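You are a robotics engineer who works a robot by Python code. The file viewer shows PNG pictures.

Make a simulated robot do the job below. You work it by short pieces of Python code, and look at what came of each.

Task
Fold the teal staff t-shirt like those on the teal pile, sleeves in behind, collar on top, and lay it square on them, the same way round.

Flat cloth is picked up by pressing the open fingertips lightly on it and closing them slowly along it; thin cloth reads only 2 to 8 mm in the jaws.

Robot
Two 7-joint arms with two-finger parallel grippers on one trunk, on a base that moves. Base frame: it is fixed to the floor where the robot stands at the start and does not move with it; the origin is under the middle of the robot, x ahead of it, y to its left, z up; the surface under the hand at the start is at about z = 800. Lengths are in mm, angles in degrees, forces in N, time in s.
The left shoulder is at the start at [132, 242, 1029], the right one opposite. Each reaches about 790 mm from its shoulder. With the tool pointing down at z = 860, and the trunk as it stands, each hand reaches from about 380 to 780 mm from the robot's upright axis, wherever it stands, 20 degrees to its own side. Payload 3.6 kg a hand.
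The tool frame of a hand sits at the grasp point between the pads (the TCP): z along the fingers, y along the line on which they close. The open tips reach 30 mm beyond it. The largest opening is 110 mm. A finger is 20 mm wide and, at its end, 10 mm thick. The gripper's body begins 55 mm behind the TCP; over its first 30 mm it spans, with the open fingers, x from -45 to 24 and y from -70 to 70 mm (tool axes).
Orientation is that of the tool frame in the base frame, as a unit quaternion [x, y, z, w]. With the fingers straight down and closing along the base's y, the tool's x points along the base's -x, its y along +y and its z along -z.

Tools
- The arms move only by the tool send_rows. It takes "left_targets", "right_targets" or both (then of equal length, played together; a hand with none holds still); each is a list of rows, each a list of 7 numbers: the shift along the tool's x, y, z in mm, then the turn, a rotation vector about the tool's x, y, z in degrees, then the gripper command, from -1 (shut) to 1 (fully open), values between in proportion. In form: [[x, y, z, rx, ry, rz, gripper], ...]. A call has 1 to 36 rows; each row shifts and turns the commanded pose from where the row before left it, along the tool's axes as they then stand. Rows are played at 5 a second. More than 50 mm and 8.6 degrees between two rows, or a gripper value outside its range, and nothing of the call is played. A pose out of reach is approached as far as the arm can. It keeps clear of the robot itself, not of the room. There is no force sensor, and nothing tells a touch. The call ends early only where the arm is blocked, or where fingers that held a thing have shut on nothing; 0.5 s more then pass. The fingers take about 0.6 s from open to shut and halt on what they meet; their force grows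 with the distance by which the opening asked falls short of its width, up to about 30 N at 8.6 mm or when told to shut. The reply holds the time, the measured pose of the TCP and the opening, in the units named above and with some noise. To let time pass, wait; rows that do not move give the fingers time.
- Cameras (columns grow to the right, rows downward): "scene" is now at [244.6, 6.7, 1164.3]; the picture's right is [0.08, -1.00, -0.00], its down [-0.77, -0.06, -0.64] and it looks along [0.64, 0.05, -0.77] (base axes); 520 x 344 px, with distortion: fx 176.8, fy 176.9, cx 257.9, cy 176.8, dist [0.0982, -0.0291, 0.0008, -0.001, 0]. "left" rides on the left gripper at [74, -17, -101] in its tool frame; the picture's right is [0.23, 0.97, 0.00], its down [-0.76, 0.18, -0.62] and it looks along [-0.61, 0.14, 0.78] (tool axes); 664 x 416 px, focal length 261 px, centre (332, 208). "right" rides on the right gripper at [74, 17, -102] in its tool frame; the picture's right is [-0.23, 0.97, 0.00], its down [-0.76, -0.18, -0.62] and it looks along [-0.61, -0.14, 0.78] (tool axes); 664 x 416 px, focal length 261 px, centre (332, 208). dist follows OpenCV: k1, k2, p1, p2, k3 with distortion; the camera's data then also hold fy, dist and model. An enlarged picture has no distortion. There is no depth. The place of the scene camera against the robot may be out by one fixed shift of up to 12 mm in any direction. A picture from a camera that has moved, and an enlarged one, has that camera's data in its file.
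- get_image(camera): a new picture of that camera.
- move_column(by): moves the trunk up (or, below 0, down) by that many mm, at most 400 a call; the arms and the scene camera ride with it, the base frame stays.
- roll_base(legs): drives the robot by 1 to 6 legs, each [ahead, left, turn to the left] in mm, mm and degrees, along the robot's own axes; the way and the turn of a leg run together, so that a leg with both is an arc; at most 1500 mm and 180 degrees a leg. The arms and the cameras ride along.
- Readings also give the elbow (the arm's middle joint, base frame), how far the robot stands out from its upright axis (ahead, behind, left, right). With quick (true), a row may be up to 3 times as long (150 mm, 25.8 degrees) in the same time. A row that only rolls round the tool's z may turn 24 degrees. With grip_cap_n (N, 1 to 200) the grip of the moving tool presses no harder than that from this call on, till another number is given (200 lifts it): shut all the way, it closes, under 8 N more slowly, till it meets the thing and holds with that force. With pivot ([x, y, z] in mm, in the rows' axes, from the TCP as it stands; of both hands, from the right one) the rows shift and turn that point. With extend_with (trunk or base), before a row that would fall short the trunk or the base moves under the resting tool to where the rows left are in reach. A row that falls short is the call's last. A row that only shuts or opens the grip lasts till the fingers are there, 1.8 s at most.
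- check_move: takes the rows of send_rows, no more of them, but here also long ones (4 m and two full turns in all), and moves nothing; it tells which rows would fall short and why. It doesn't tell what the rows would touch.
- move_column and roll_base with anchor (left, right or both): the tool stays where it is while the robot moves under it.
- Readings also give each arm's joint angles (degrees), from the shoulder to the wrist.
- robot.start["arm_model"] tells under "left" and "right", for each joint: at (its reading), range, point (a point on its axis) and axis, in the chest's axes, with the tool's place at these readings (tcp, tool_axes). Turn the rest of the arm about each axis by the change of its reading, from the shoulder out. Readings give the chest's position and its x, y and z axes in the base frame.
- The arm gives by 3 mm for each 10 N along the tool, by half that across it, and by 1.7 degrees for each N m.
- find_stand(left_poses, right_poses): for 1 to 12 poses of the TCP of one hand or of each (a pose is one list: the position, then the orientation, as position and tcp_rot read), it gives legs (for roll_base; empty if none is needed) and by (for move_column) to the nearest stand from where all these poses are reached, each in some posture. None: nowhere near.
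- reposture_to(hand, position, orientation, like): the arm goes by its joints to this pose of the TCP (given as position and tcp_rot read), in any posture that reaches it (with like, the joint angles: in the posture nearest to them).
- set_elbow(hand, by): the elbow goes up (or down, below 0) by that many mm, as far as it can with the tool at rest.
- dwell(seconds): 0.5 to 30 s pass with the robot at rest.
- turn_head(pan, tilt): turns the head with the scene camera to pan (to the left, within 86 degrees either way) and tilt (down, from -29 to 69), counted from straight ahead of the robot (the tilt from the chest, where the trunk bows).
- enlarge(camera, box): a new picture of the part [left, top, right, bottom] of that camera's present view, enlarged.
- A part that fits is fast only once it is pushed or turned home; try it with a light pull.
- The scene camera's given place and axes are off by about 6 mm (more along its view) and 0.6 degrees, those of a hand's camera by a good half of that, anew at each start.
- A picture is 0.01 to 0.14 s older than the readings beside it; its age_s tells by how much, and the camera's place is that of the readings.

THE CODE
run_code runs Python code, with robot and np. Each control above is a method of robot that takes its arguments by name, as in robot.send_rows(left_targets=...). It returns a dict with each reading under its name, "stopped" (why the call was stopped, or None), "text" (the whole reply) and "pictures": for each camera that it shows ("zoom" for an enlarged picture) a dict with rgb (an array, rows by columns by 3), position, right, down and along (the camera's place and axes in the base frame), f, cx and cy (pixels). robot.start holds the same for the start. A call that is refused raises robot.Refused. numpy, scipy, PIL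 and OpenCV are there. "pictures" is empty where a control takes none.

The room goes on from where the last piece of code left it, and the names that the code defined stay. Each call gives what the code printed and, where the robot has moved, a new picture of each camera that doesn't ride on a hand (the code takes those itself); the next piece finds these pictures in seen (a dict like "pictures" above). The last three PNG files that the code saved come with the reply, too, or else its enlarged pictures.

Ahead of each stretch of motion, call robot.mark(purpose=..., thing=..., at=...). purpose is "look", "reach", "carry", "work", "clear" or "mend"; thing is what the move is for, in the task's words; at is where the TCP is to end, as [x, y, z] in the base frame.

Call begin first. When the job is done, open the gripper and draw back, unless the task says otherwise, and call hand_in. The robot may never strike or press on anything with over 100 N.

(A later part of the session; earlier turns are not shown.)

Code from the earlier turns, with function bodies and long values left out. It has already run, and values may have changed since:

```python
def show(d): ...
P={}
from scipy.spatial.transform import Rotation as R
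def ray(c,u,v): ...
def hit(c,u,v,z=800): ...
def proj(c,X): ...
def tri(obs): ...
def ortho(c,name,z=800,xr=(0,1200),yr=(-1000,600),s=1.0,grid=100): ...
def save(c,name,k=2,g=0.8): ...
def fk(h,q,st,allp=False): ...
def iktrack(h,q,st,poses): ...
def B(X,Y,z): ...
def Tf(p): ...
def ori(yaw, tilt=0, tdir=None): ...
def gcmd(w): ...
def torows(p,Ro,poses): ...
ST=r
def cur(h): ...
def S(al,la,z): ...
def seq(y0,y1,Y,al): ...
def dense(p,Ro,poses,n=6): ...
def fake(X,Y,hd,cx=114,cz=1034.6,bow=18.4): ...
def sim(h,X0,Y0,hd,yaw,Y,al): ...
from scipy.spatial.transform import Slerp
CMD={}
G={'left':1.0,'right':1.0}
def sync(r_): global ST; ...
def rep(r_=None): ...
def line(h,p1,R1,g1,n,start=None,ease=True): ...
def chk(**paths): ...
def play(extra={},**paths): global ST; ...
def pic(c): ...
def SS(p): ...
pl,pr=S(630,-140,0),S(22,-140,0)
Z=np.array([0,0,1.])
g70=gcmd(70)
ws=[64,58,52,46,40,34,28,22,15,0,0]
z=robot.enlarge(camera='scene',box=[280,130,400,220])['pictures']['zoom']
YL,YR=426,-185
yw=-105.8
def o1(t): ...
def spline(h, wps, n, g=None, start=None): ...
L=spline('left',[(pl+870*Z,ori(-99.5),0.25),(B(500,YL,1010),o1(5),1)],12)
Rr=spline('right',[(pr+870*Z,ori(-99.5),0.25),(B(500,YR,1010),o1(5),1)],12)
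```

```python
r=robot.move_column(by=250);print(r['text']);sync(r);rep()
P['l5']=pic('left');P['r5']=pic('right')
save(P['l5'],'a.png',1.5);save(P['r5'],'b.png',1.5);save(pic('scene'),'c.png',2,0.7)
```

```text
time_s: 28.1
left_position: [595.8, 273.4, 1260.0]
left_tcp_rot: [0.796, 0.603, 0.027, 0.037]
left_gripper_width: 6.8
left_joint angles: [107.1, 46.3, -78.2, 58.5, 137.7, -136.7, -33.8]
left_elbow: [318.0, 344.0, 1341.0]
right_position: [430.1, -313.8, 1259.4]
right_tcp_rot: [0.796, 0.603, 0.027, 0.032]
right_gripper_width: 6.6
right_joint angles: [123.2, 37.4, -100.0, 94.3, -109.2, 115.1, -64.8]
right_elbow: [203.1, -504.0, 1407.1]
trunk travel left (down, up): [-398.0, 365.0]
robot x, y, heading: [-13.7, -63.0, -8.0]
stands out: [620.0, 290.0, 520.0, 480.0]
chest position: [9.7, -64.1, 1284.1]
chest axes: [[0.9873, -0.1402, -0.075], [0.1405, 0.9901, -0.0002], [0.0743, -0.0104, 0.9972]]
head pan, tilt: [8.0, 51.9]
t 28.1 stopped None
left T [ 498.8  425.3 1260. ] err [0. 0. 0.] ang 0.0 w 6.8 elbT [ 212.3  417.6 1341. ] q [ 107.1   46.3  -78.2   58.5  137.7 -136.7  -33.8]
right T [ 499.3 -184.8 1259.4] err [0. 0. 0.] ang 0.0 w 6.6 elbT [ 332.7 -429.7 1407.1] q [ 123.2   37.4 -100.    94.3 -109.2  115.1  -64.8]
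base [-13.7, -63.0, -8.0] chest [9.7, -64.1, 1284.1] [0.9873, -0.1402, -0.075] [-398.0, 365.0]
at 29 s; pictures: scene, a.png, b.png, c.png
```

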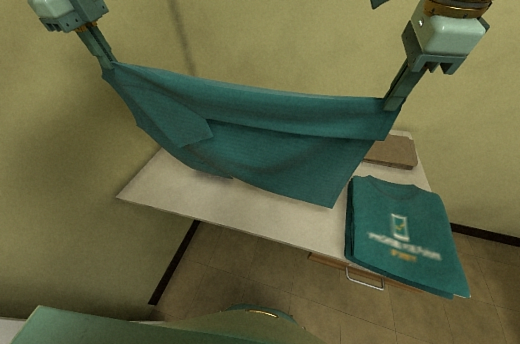

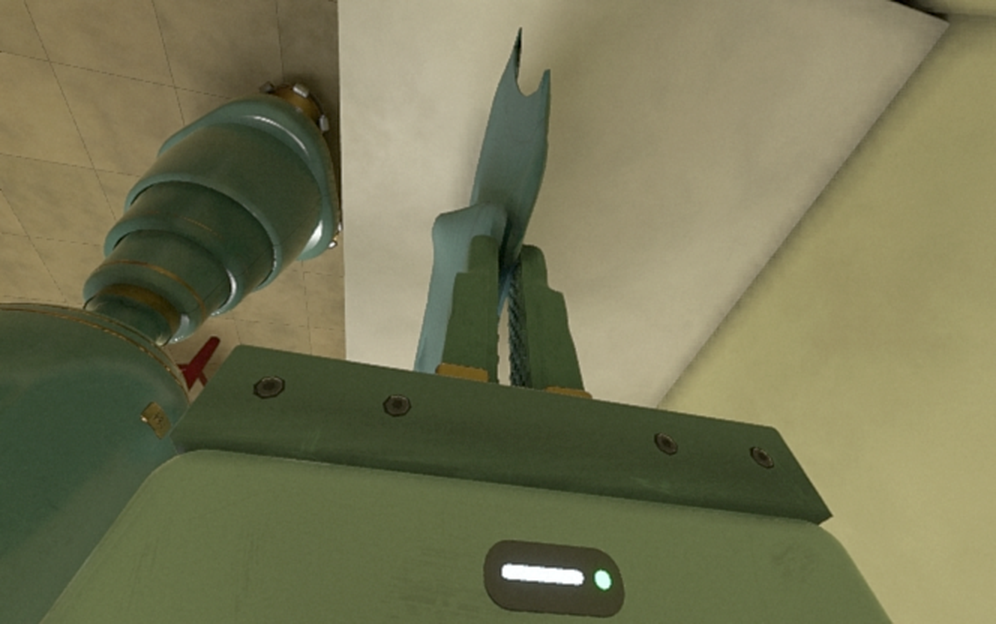

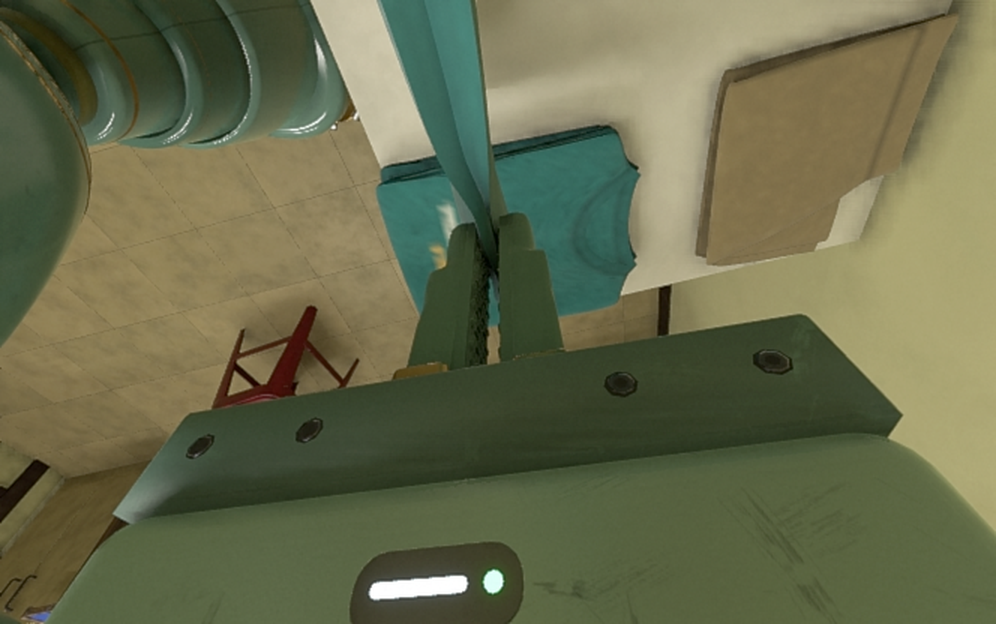

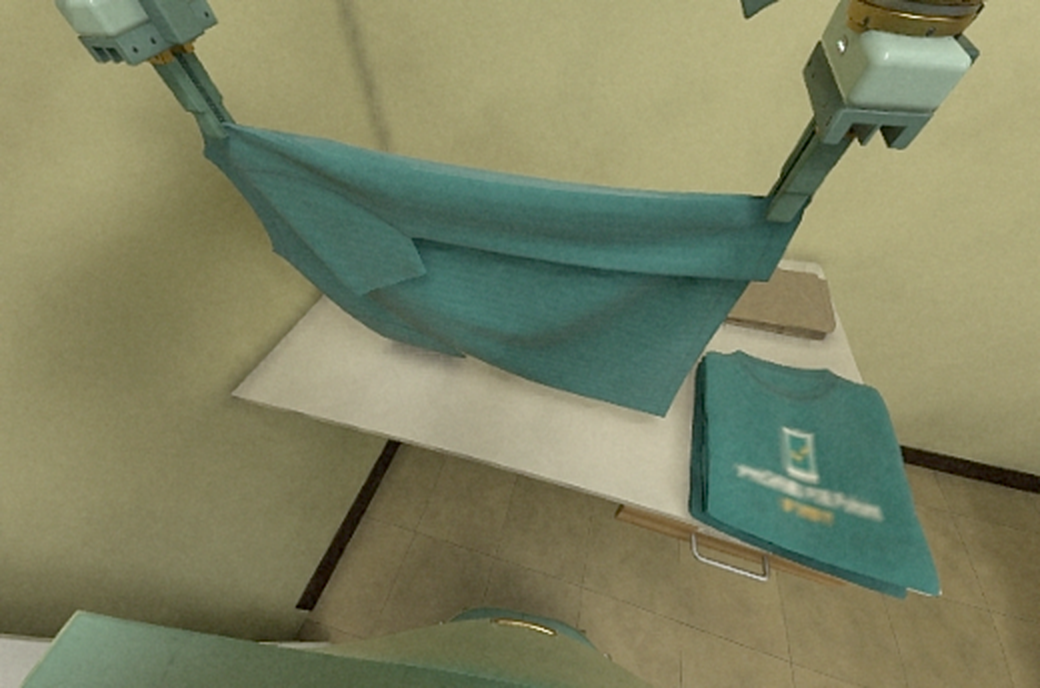

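```python
TZ=801
def tipw(X,Y,h,t,u):
    Ro=o1(t);return (B(X,Y,TZ+h)-Ro.apply([0,0,30]),Ro,u)
def full(Y):
    return [tipw(430,Y,545,20,1),tipw(550,Y,405,32,1),tipw(677,Y,270,45,1),tipw(550,Y,140,40,1),tipw(425,Y,14,35,1)]
print(chk(left=[(p,Ro,-1) for p,Ro,_ in full(YL)],right=[(p,Ro,-1) for p,Ro,_ in full(YR)]))
for h,Y in(('left',YL),('right',YR)):
    o=iktrack(h,ST[h+'_joint angles'],ST,dense(*CMD[h],full(Y)))
    for q,e,pts in o[5::6]: print(q,round(e,1),'elbowT',Tf(pts[3]),'maxY',Tf(pts)[:,1].max().round())
```

```text
right hand would fall short: row 5 (row 5: joint 3, 5 at its end (1 is at the shoulder); short by 165.0 mm and 4.0 degrees; another posture of the arm reaches the last pose; with extend_with the robot looks for a place from which the rows are in reach)
[ 121.5   60.6  -76.8   79.6  147.  -140.3  -22.7] 0.0 elbowT [ 132.5  459.3 1370.2] maxY 468.0
[ 91.   57.9 -63.9  79.9 106.8 -97.6 -48.4] 0.0 elbowT [ 166.5  456.4 1284.7] maxY 466.0
[ 76.1  40.  -61.2  51.4  84.6 -57.4 -75.5] 0.0 elbowT [ 233.7  395.7 1216.5] maxY 426.0
[ 55.7  59.  -65.2  80.7  72.7 -45.6 -60. ] 0.0 elbowT [ 128.8  454.8 1177.9] maxY 464.0
[ 35.6  66.1 -67.7  88.   52.4 -29.3 -48.9] 0.0 elbowT [  63.9  466.6 1159.3] maxY 472.0
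[ 140.3   40.5  -93.8  107.6 -110.6  122.9  -57.7] 0.0 elbowT [ 280.  -450.8 1465.8] maxY -185.0
[ 119.4   42.8 -100.5  111.1 -131.5   98.1  -43.3] 0.0 elbowT [ 329.  -454.8 1383.4] maxY -185.0
[  97.4   36.3 -104.7   91.6 -153.4   72.4  -30.6] 0.0 elbowT [ 365.7 -420.6 1289.9] maxY -185.0
[ 103.8   29.4 -137.5  110.8 -164.    68.    11.4] 9.6 elbowT [ 375.2 -392.8 1308.3] maxY -185.0
[  93.    10.1 -147.   114.5 -164.    74.2   43.5] 68.0 elbowT [ 390.  -293.3 1251.6] maxY -141.0
at 29 s; pictures: scene
```

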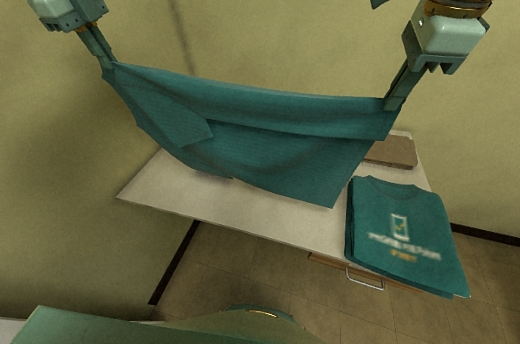

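```python
def full(Y,ts):
    return [tipw(430,Y,545,ts[0],1),tipw(550,Y,405,ts[1],1),tipw(677,Y,270,ts[2],1),tipw(550,Y,140,ts[3],1),tipw(425,Y,14,ts[4],1)]
for ts in [(15,25,35,25,20),(15,25,35,20,10),(15,25,35,15,0)]:
    print(ts,chk(left=[(p,Ro,-1) for p,Ro,_ in full(YL,ts)],right=[(p,Ro,-1) for p,Ro,_ in full(YR,ts)]))
    for h,Y in(('left',YL),('right',YR)):
        o=iktrack(h,ST[h+'_joint angles'],ST,dense(*CMD[h],full(Y,ts)))
        for q,e,pts in o[17::6]: print(q,round(e,1),'elbowT',Tf(pts[3]))
```

```text
(15, 25, 35, 25, 20) every row is in reach
[ 82.9  31.2 -61.1  34.1  90.3 -70.2 -80.1] 0.0 elbowT [ 269.5  358.7 1241.3]
[ 63.6  51.8 -65.9  69.9  88.  -68.4 -62.5] 0.0 elbowT [ 171.   435.1 1183.9]
[ 45.3  61.7 -70.4  82.4  77.3 -51.4 -58.9] 0.0 elbowT [  97.3  458.7 1159.6]
[  98.4   33.7 -102.3   83.6 -138.8   74.9  -43.8] 0.0 elbowT [ 370.9 -407.2 1296.6]
[  87.8   39.2 -108.   103.  -148.6   76.8  -27. ] 0.0 elbowT [ 356.3 -435.5 1244.8]
[  77.4   35.3 -122.7  109.9 -164.    72.6   -2.4] 4.4 elbowT [ 350.2 -420.8 1189.6]
(15, 25, 35, 20, 10) every row is in reach
[ 82.9  31.2 -61.1  34.1  90.3 -70.2 -80.1] 0.0 elbowT [ 269.5  358.7 1241.3]
[ 66.2  48.5 -66.3  64.5  91.9 -75.6 -62.9] 0.0 elbowT [ 187.9  424.8 1186.5]
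[ 50.5  56.7 -71.1  75.1  87.7 -66.4 -60.3] 0.0 elbowT [ 125.8  446.2 1155.1]
[  98.4   33.7 -102.3   83.6 -138.8   74.9  -43.8] 0.0 elbowT [ 370.9 -407.2 1296.6]
[  88.3   38.3 -106.8   99.3 -140.9   77.1  -33. ] 0.0 elbowT [ 358.8 -430.9 1247.1]
[  72.9   37.6 -111.8  104.7 -149.8   73.2  -19.9] 0.0 elbowT [ 340.4 -431.1 1176.8]
(15, 25, 35, 15, 0) every row is in reach
[ 82.9  31.2 -61.1  34.1  90.3 -70.2 -80.1] 0.0 elbowT [ 269.5  358.7 1241.3]
[ 68.7  44.7 -66.5  58.1  95.2 -82.5 -63.4] 0.0 elbowT [ 206.2  411.7 1189.4]
[ 55.   50.1 -71.7  64.6  95.9 -80.8 -60.8] 0.0 elbowT [ 159.2  426.3 1149.6]
[  98.4   33.7 -102.3   83.6 -138.8   74.9  -43.8] 0.0 elbowT [ 370.9 -407.2 1296.6]
[  88.6   37.1 -105.8   95.1 -133.8   78.2  -39.2] 0.0 elbowT [ 361.9 -424.8 1248.7]
[  73.5   36.2 -109.2   97.3 -133.6   73.4  -32.8] 0.0 elbowT [ 345.2 -423.1 1179. ]
at 29 s; pictures: scene
```

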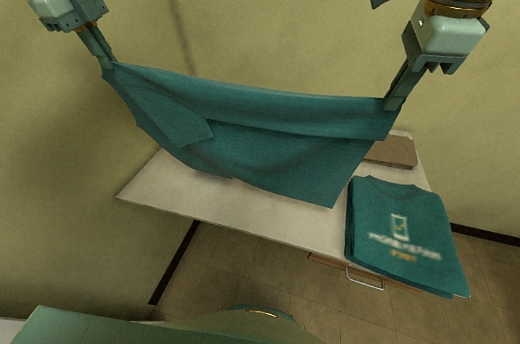

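```python
YL,YR=427,-186
L=spline('left',[tipw(430,YL,545,15,1)],9);Rr=spline('right',[tipw(430,YR,545,15,1)],9)
play(left=L,right=Rr)
P['l6']=pic('left');P['r6']=pic('right');P['s6']=pic('scene')
save(P['l6'],'a.png',1.5);save(P['r6'],'b.png',1.5);save(P['s6'],'c.png',2.5,0.7)
```

```text
t 31.2 stopped None
left T [ 423.2  426.8 1376.9] err [ 0.9 -0.4  1.9] ang 0.3 w 6.8 elbT [ 141.1  448.4 1390. ] q [ 126.8   56.9  -85.4   73.1  153.2 -144.2  -22.1]
right T [ 422.  -186.  1375.5] err [-0.2  0.   0.5] ang 0.2 w 6.6 elbT [ 282.2 -446.2 1468. ] q [ 140.1   39.4  -95.1  103.4 -108.1  125.2  -61.7]
base [-13.7, -63.0, -8.0] chest [9.2, -64.2, 1284.8] [0.9873, -0.1401, -0.0744] [-398.0, 365.0]
at 32 s; pictures: scene, a.png, b.png, c.png
```

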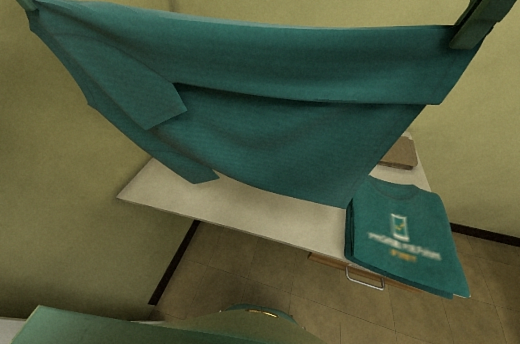

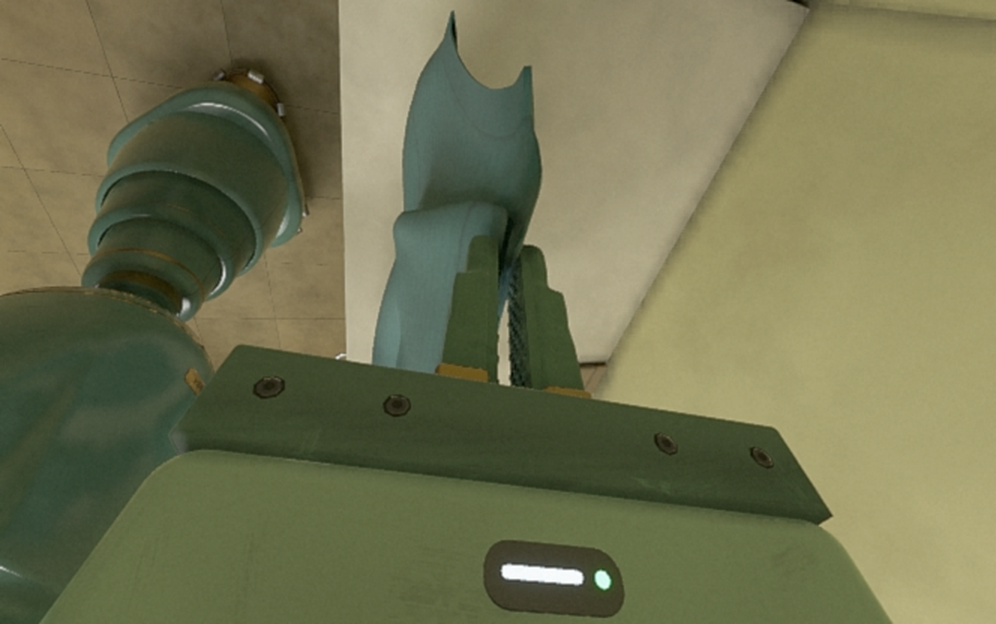

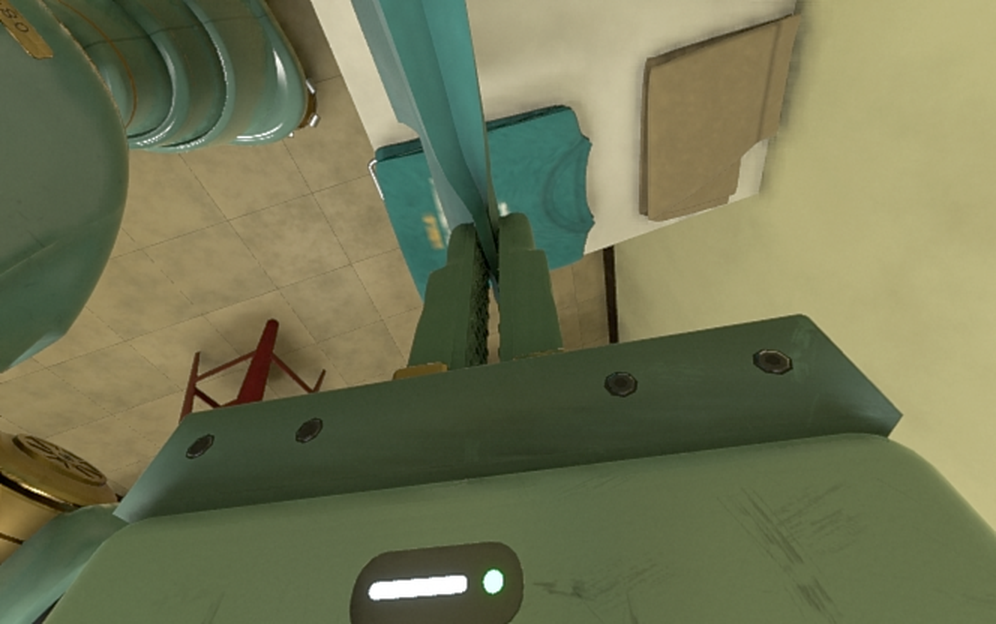

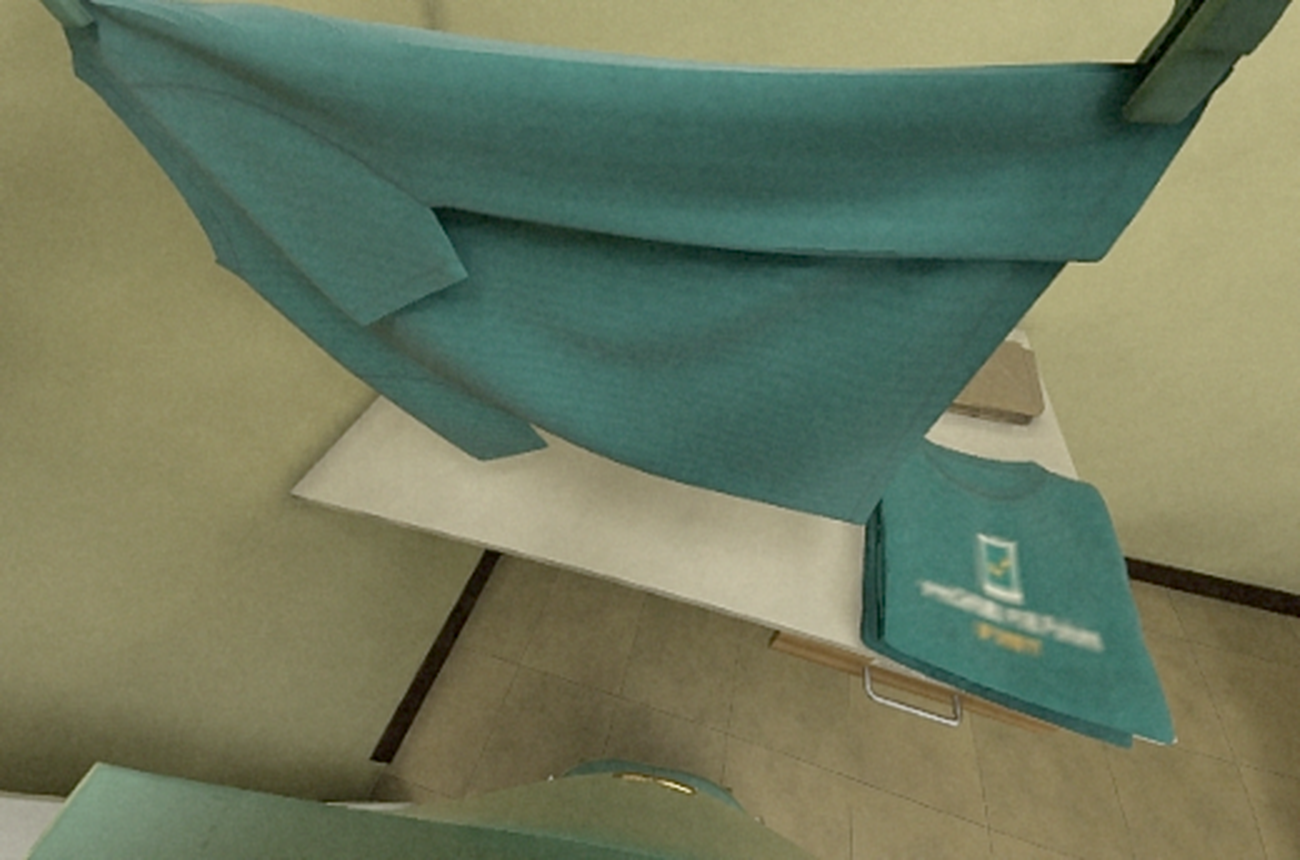

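```python
def hitX(c,u,v,X):
    d=Tf(ray(c,u,v));o=Tf(c['position']);return o+d*(X-o[0])/d[0]
s6=P['s6']
for n,(u,v) in dict(tip=(482,461),low=(548,447),pit=(531,425),hem=(864,523),ntip=(365,325),nhem=(1100,260),npit=(432,207),ridge=(700,65)).items():
    print(n,[hitX(s6,u/2.5,v/2.5,X) for X in(410,430,450)])
def orthoT(c,name,z=802,xr=(300,900),yr=(-650,650),s=1.0,grid=100):
    c2=dict(c)
    for k in('position','right','down','along'): c2[k]=Tf(np.array(c[k]))
    return ortho(c2,name,z,xr,yr,s,grid)
orthoT(s6,'a.png',z=846,xr=(280,780),yr=(-660,-160),s=2,grid=50)
z=robot.enlarge(camera='scene',box=[150,130,250,200])['pictures']['zoom'];save(z,'b.png',1.5,0.7)
```

```text
tip [array([410. , 276.9, 921.6]), array([430. , 298.8, 886.4]), array([450. , 320.7, 851.3])]
low [array([410. , 167.9, 991.4]), array([430. , 182.1, 961.2]), array([450. , 196.4, 931. ])]
pit [array([ 410. ,  182. , 1028.1]), array([ 430. ,  197.2, 1000.5]), array([450. , 212.4, 972.9])]
hem [array([ 410. , -196.2,  987.5]), array([ 430. , -207.7,  957. ]), array([ 450. , -219.2,  926.6])]
ntip [array([ 410. ,  334.3, 1132.3]), array([ 430. ,  360.3, 1112. ]), array([ 450. ,  386.3, 1091.7])]
nhem [array([ 410. , -201.3, 1283.4]), array([ 430. , -213.2, 1273.8]), array([ 450. , -225.1, 1264.2])]
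npit [array([ 410. ,  205. , 1262.9]), array([ 430. ,  221.9, 1251.9]), array([ 450. ,  238.7, 1240.8])]
ridge [array([ 410. ,   17.8, 1353.7]), array([ 430. ,   21.4, 1349. ]), array([ 450. ,   25. , 1344.4])]
at 33 s; pictures: a.png, b.png
```

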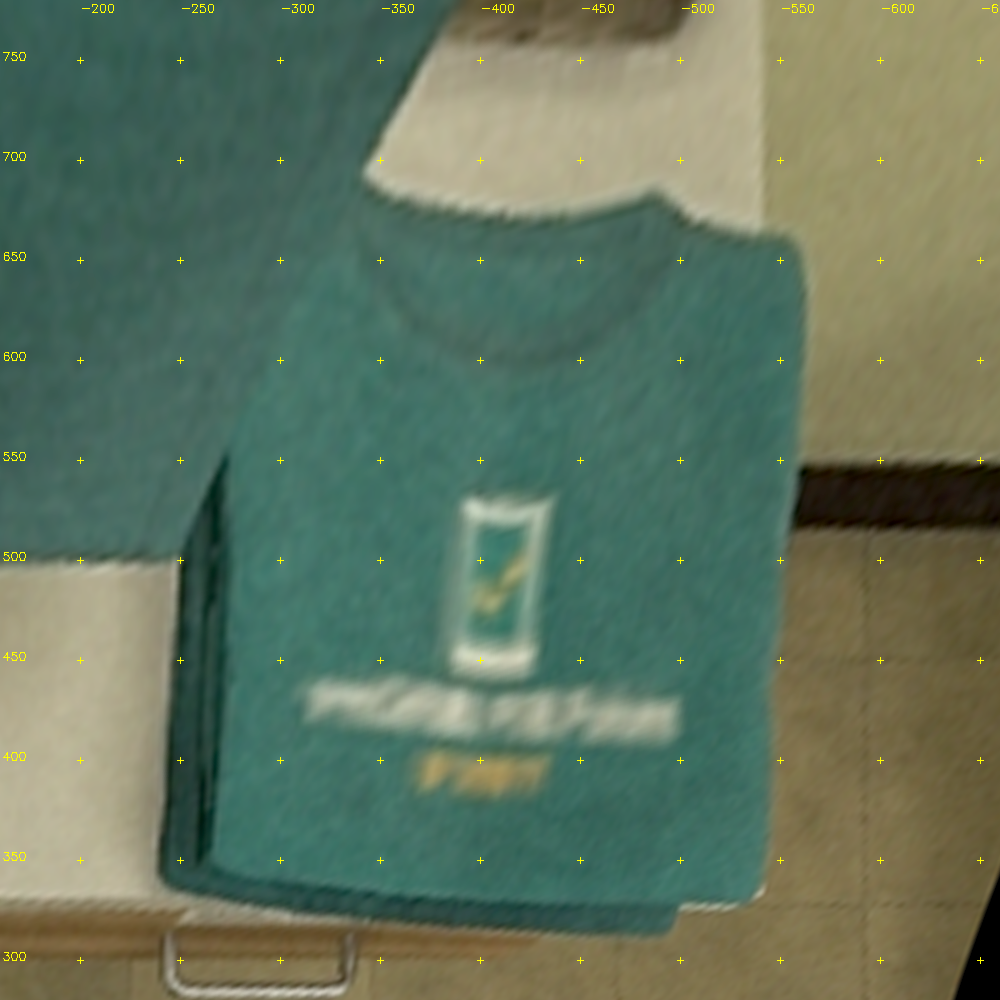

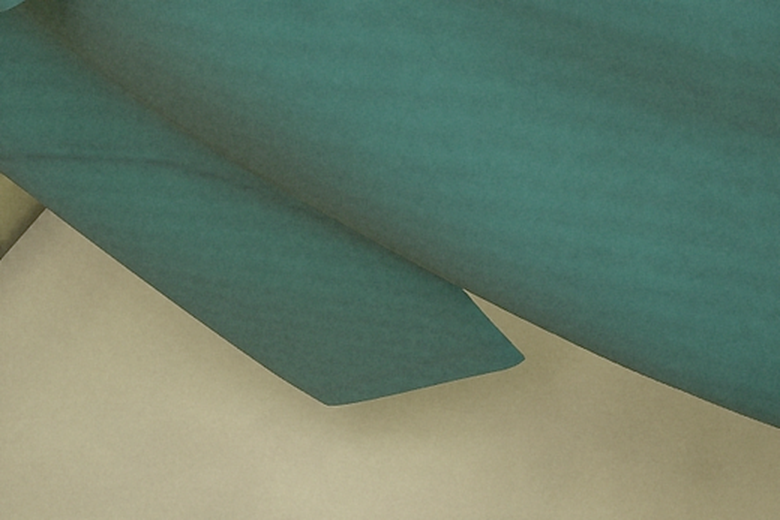

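```python
robot.mark(purpose='work',thing='teal staff t-shirt: lay the far sleeve and side down to end up behind',at=[float(x) for x in tipw(680,YL,272,35,1)[0]])
def w2(Y): return [tipw(458,Y,505,18,0.14),tipw(575,Y,382,26,0.6),tipw(680,Y,272,35,1)]
L=spline('left',w2(YL),19);Rr=spline('right',w2(YR),19)
print(chk(left=L,right=Rr))
play(left=L,right=Rr)
P['l7']=pic('left');P['r7']=pic('right');P['s7']=pic('scene')
save(P['l7'],'a.png',1.5);save(P['r7'],'b.png',1.5)
z=robot.enlarge(camera='scene',box=[130,60,400,260])['pictures']['zoom'];P['z7']=z;save(z,'c.png',2.2,0.7)
```

```text
every row is in reach
t 37.4 stopped None
left T [ 662.8  426.8 1098.9] err [-0.  -0.2  1.3] ang 0.5 w 6.8 elbT [ 274.4  352.  1251. ] q [ 85.2  29.9 -65.1  30.2  94.4 -69.4 -82.6]
right T [ 663.1 -187.2 1098.8] err [-0.  -1.3  1.2] ang 0.4 w 6.6 elbT [ 370.7 -406.4 1299.9] q [  98.8   33.5 -102.5   82.8 -138.3   75.1  -44.6]
base [-13.7, -63.0, -8.0] chest [9.6, -64.3, 1284.8] [0.9873, -0.1401, -0.0747] [-398.0, 365.0]
at 39 s; pictures: scene, a.png, b.png, c.png
```

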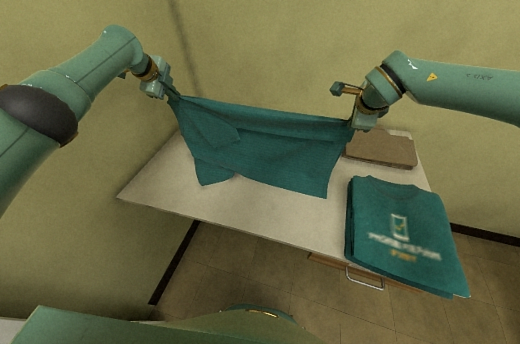

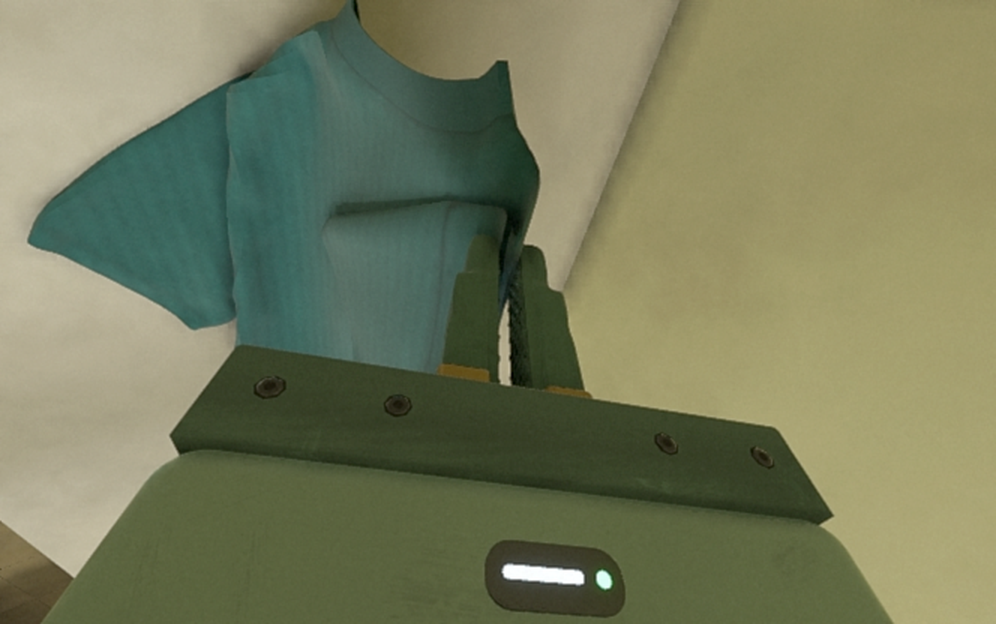

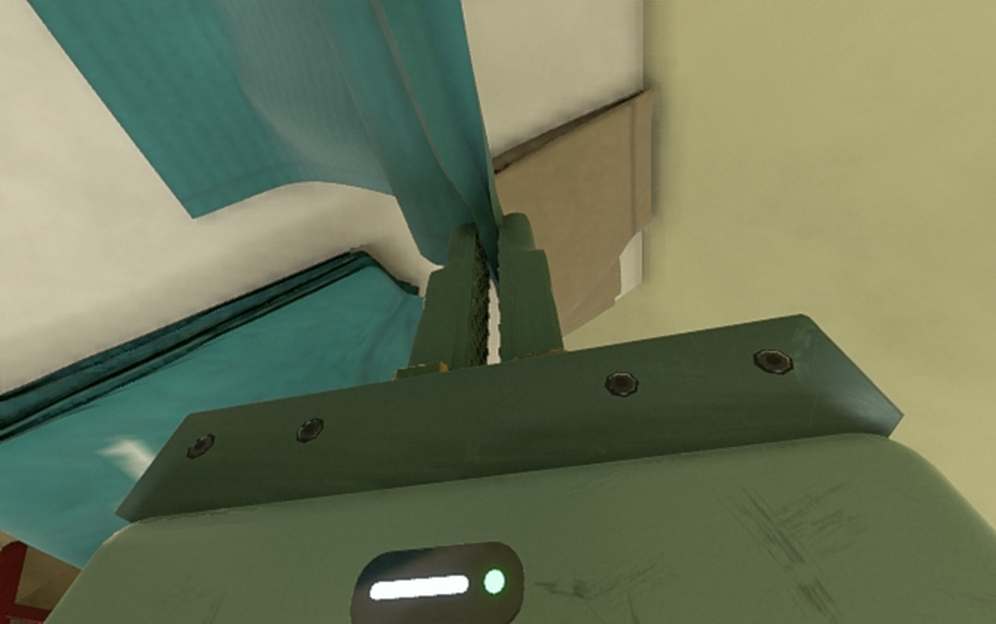

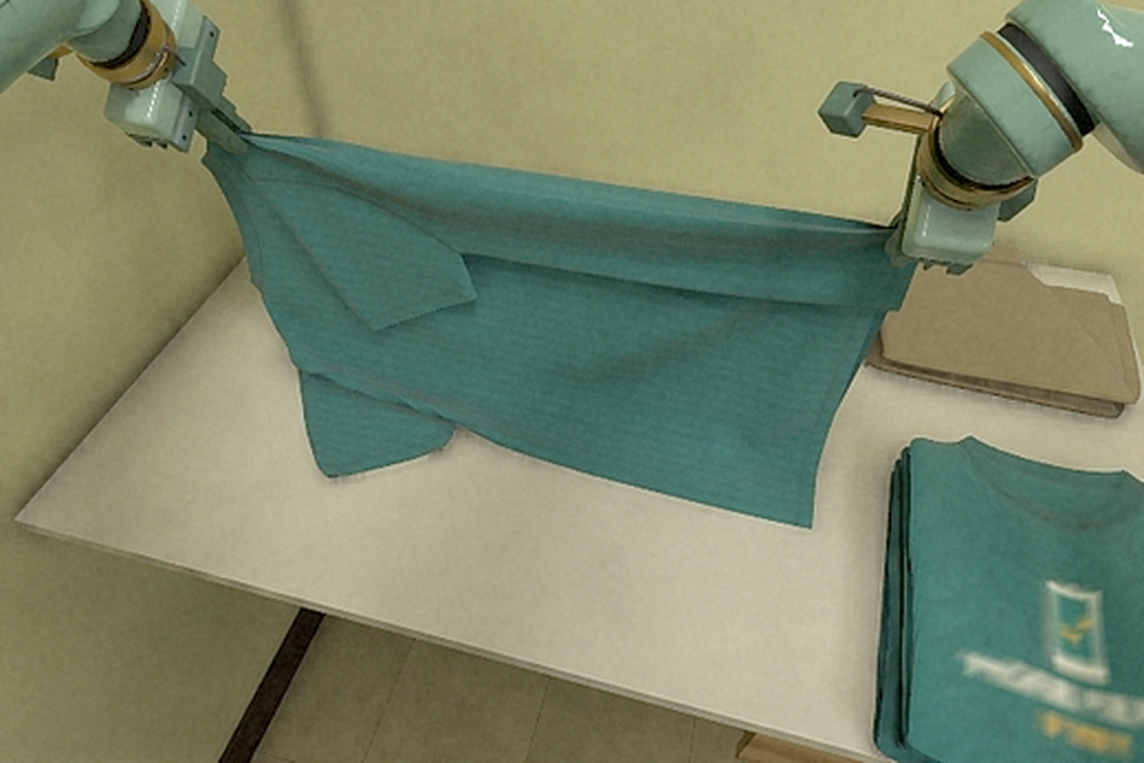

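```python
orthoT(P['z7'],'a.png',z=803,xr=(330,850),yr=(-350,620),s=1.5,grid=50)
orthoT(P['l7'],'b.png',z=803,xr=(400,800),yr=(100,600),s=2,grid=50)
z=robot.enlarge(camera='scene',box=[180,135,260,195])['pictures']['zoom'];save(z,'c.png',2,0.7)
print(Tf(hit(P['r7'],193/1.5,217/1.5,803)),Tf(hit(P['r7'],30/1.5,0,803)))
```

```text
[ 567.2 -191.2  803. ] [569.3 -53.5 803. ]
at 39 s; pictures: a.png, b.png, c.png
```

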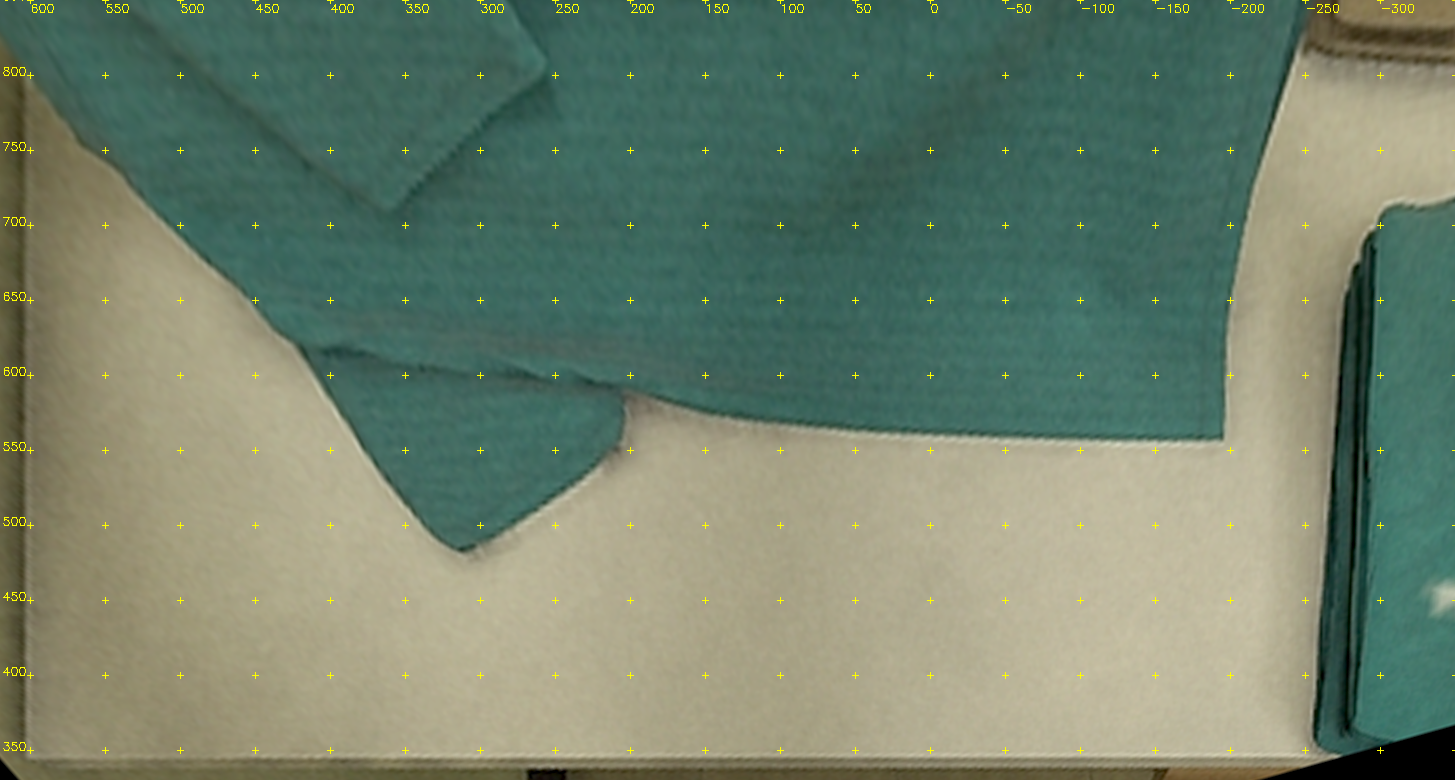

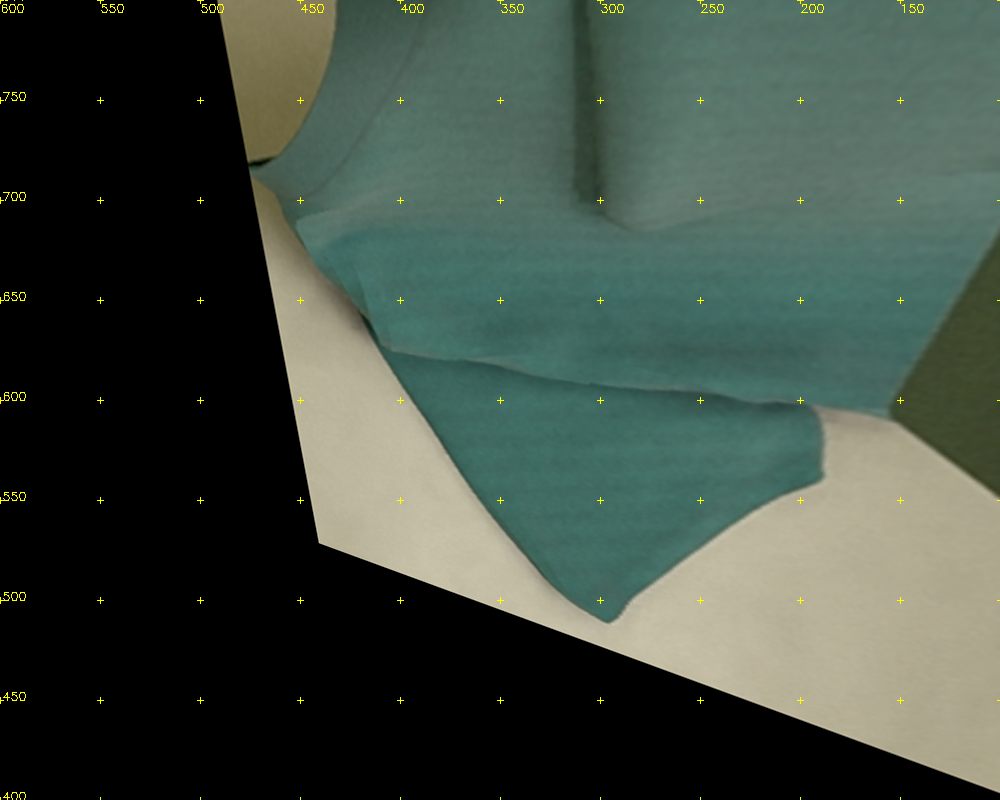

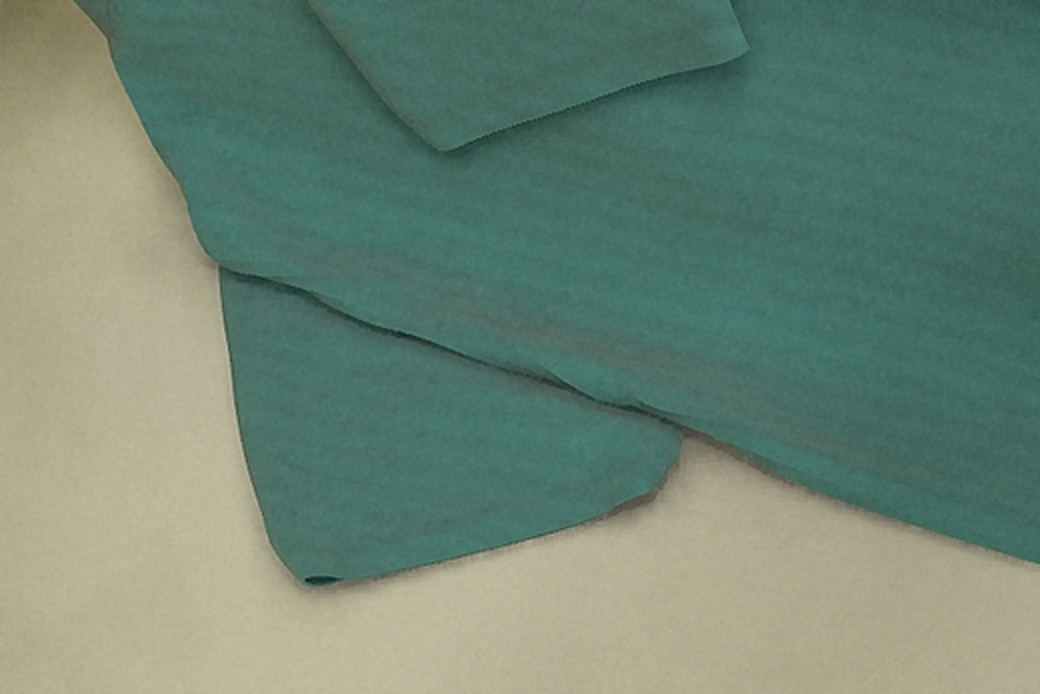

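```python
robot.mark(purpose='work',thing='teal staff t-shirt: fold the front over both sleeves',at=[float(x) for x in tipw(420,YL,12,22,1)[0]])
def w3(Y,d): return [tipw(618+d*0.5,Y,213,32,0.26),tipw(542+d,Y,138,26,0.6),tipw(448+d,Y,42,22,1)]
L=spline('left',w3(YL,10),19);Rr=spline('right',w3(YR,0),19)
print(chk(left=L,right=Rr))
play(left=L,right=Rr)
P['l8']=pic('left');P['r8']=pic('right')
z=robot.enlarge(camera='scene',box=[120,80,390,280])['pictures']['zoom'];P['z8']=z;save(z,'c.png',2.2,0.7)
orthoT(P['z8'],'a.png',z=808,xr=(330,850),yr=(-350,620),s=1.5,grid=50)
save(P['l8'],'b.png',1.5)
```

```text
every row is in reach
t 43.6 stopped None
left T [446.3 427.8 872.5] err [-0.2  0.9  1.7] ang 0.2 w 6.6 elbT [ 117.2  459.2 1178. ] q [ 55.7  61.3 -78.6  80.8  81.1 -50.7 -59. ]
right T [ 438.1 -187.1  872.5] err [ 1.  -1.4  1.7] ang 0.3 w 6.4 elbT [ 349.6 -431.  1204. ] q [  79.9   37.6 -119.7  111.4 -163.9   74.8   -6.6]
base [-13.7, -63.0, -8.0] chest [9.3, -64.1, 1284.3] [0.9873, -0.1401, -0.0748] [-398.0, 365.0]
at 44 s; pictures: scene, c.png, a.png, b.png
```

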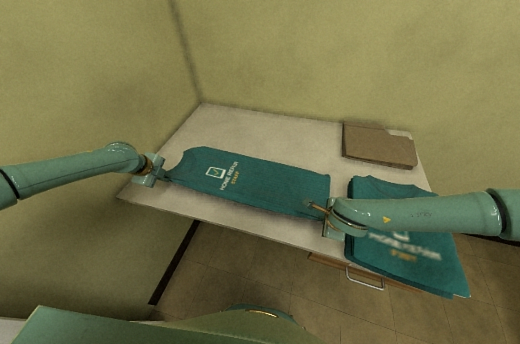

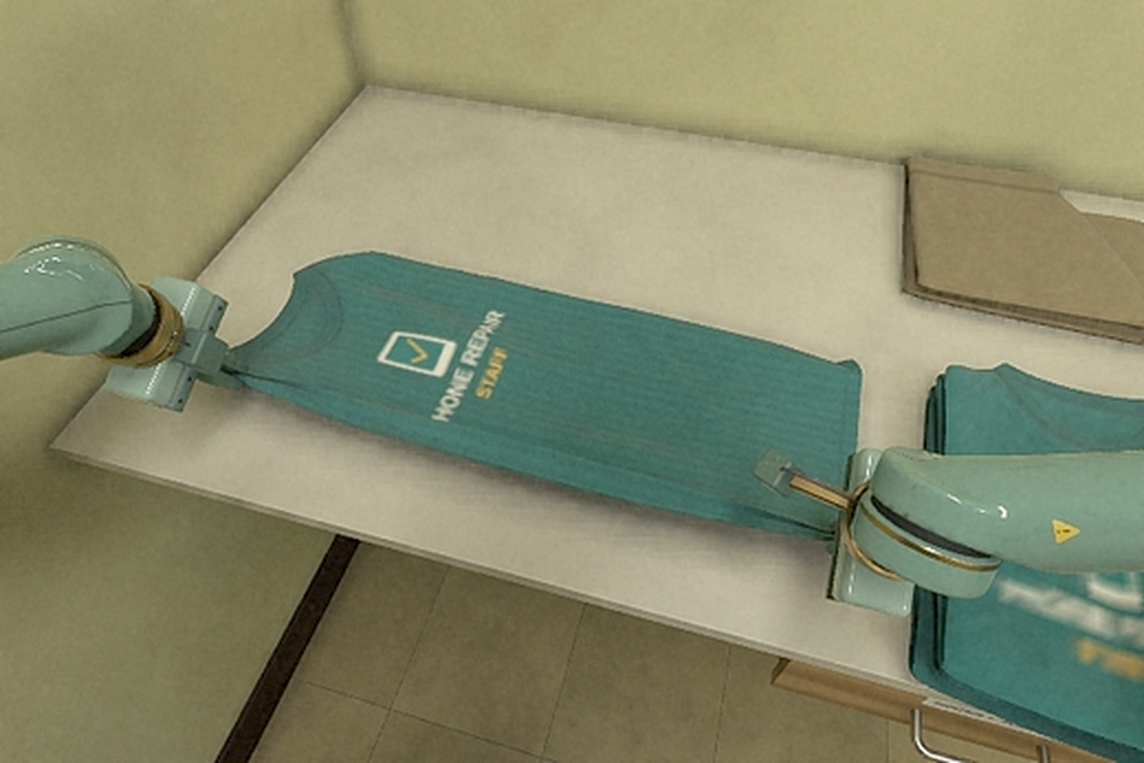

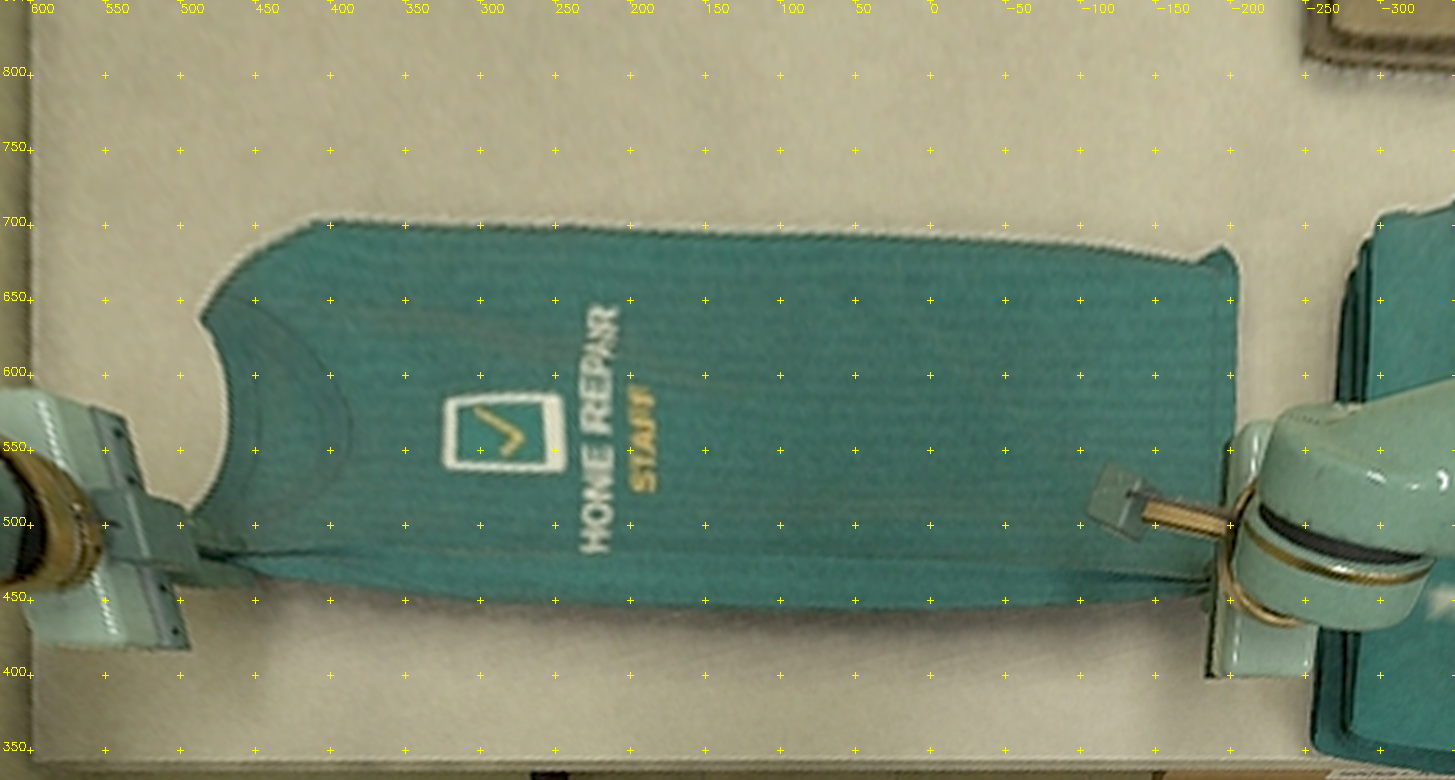

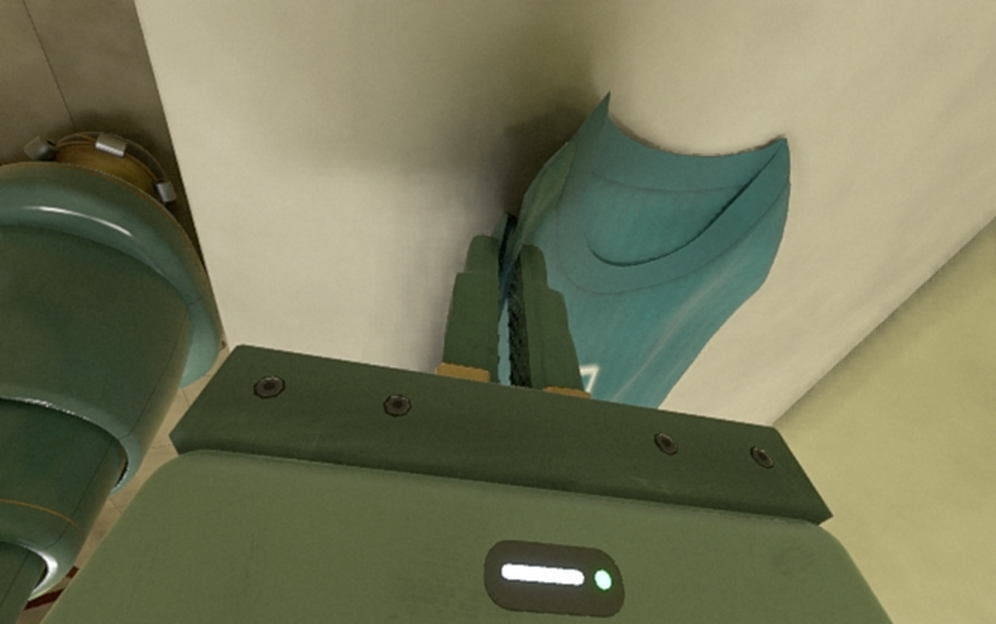

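```python
L=spline('left',[tipw(431,YL,13,28,1)],5);Rr=spline('right',[tipw(416,YR,12,17,1)],5)
print(chk(left=L,right=Rr))
play(left=L,right=Rr)
P['l9']=pic('left');P['r9']=pic('right')
z=robot.enlarge(camera='scene',box=[120,80,390,280])['pictures']['zoom'];P['z9']=z
orthoT(P['z9'],'a.png',z=808,xr=(330,850),yr=(-350,620),s=1.5,grid=50)
save(P['l9'],'b.png',1.5);save(P['r9'],'c.png',1.5)
```

```text
every row is in reach
t 45.3 stopped None
left T [416.7 427.7 842. ] err [-0.   0.8  1.5] ang 0.2 w 6.8 elbT [  89.9  465.  1171. ] q [ 47.8  64.6 -78.6  84.9  67.  -36.9 -54.3]
right T [ 408.6 -187.1  843.4] err [ 1.  -1.4  1.7] ang 0.6 w 6.4 elbT [ 345.4 -427.  1186. ] q [  75.9   36.5 -120.   110.  -161.9   73.6   -6.3]
base [-13.7, -63.0, -8.0] chest [9.3, -64.0, 1284.3] [0.9873, -0.1402, -0.0747] [-398.0, 365.0]
at 46 s; pictures: scene, a.png, b.png, c.png
```

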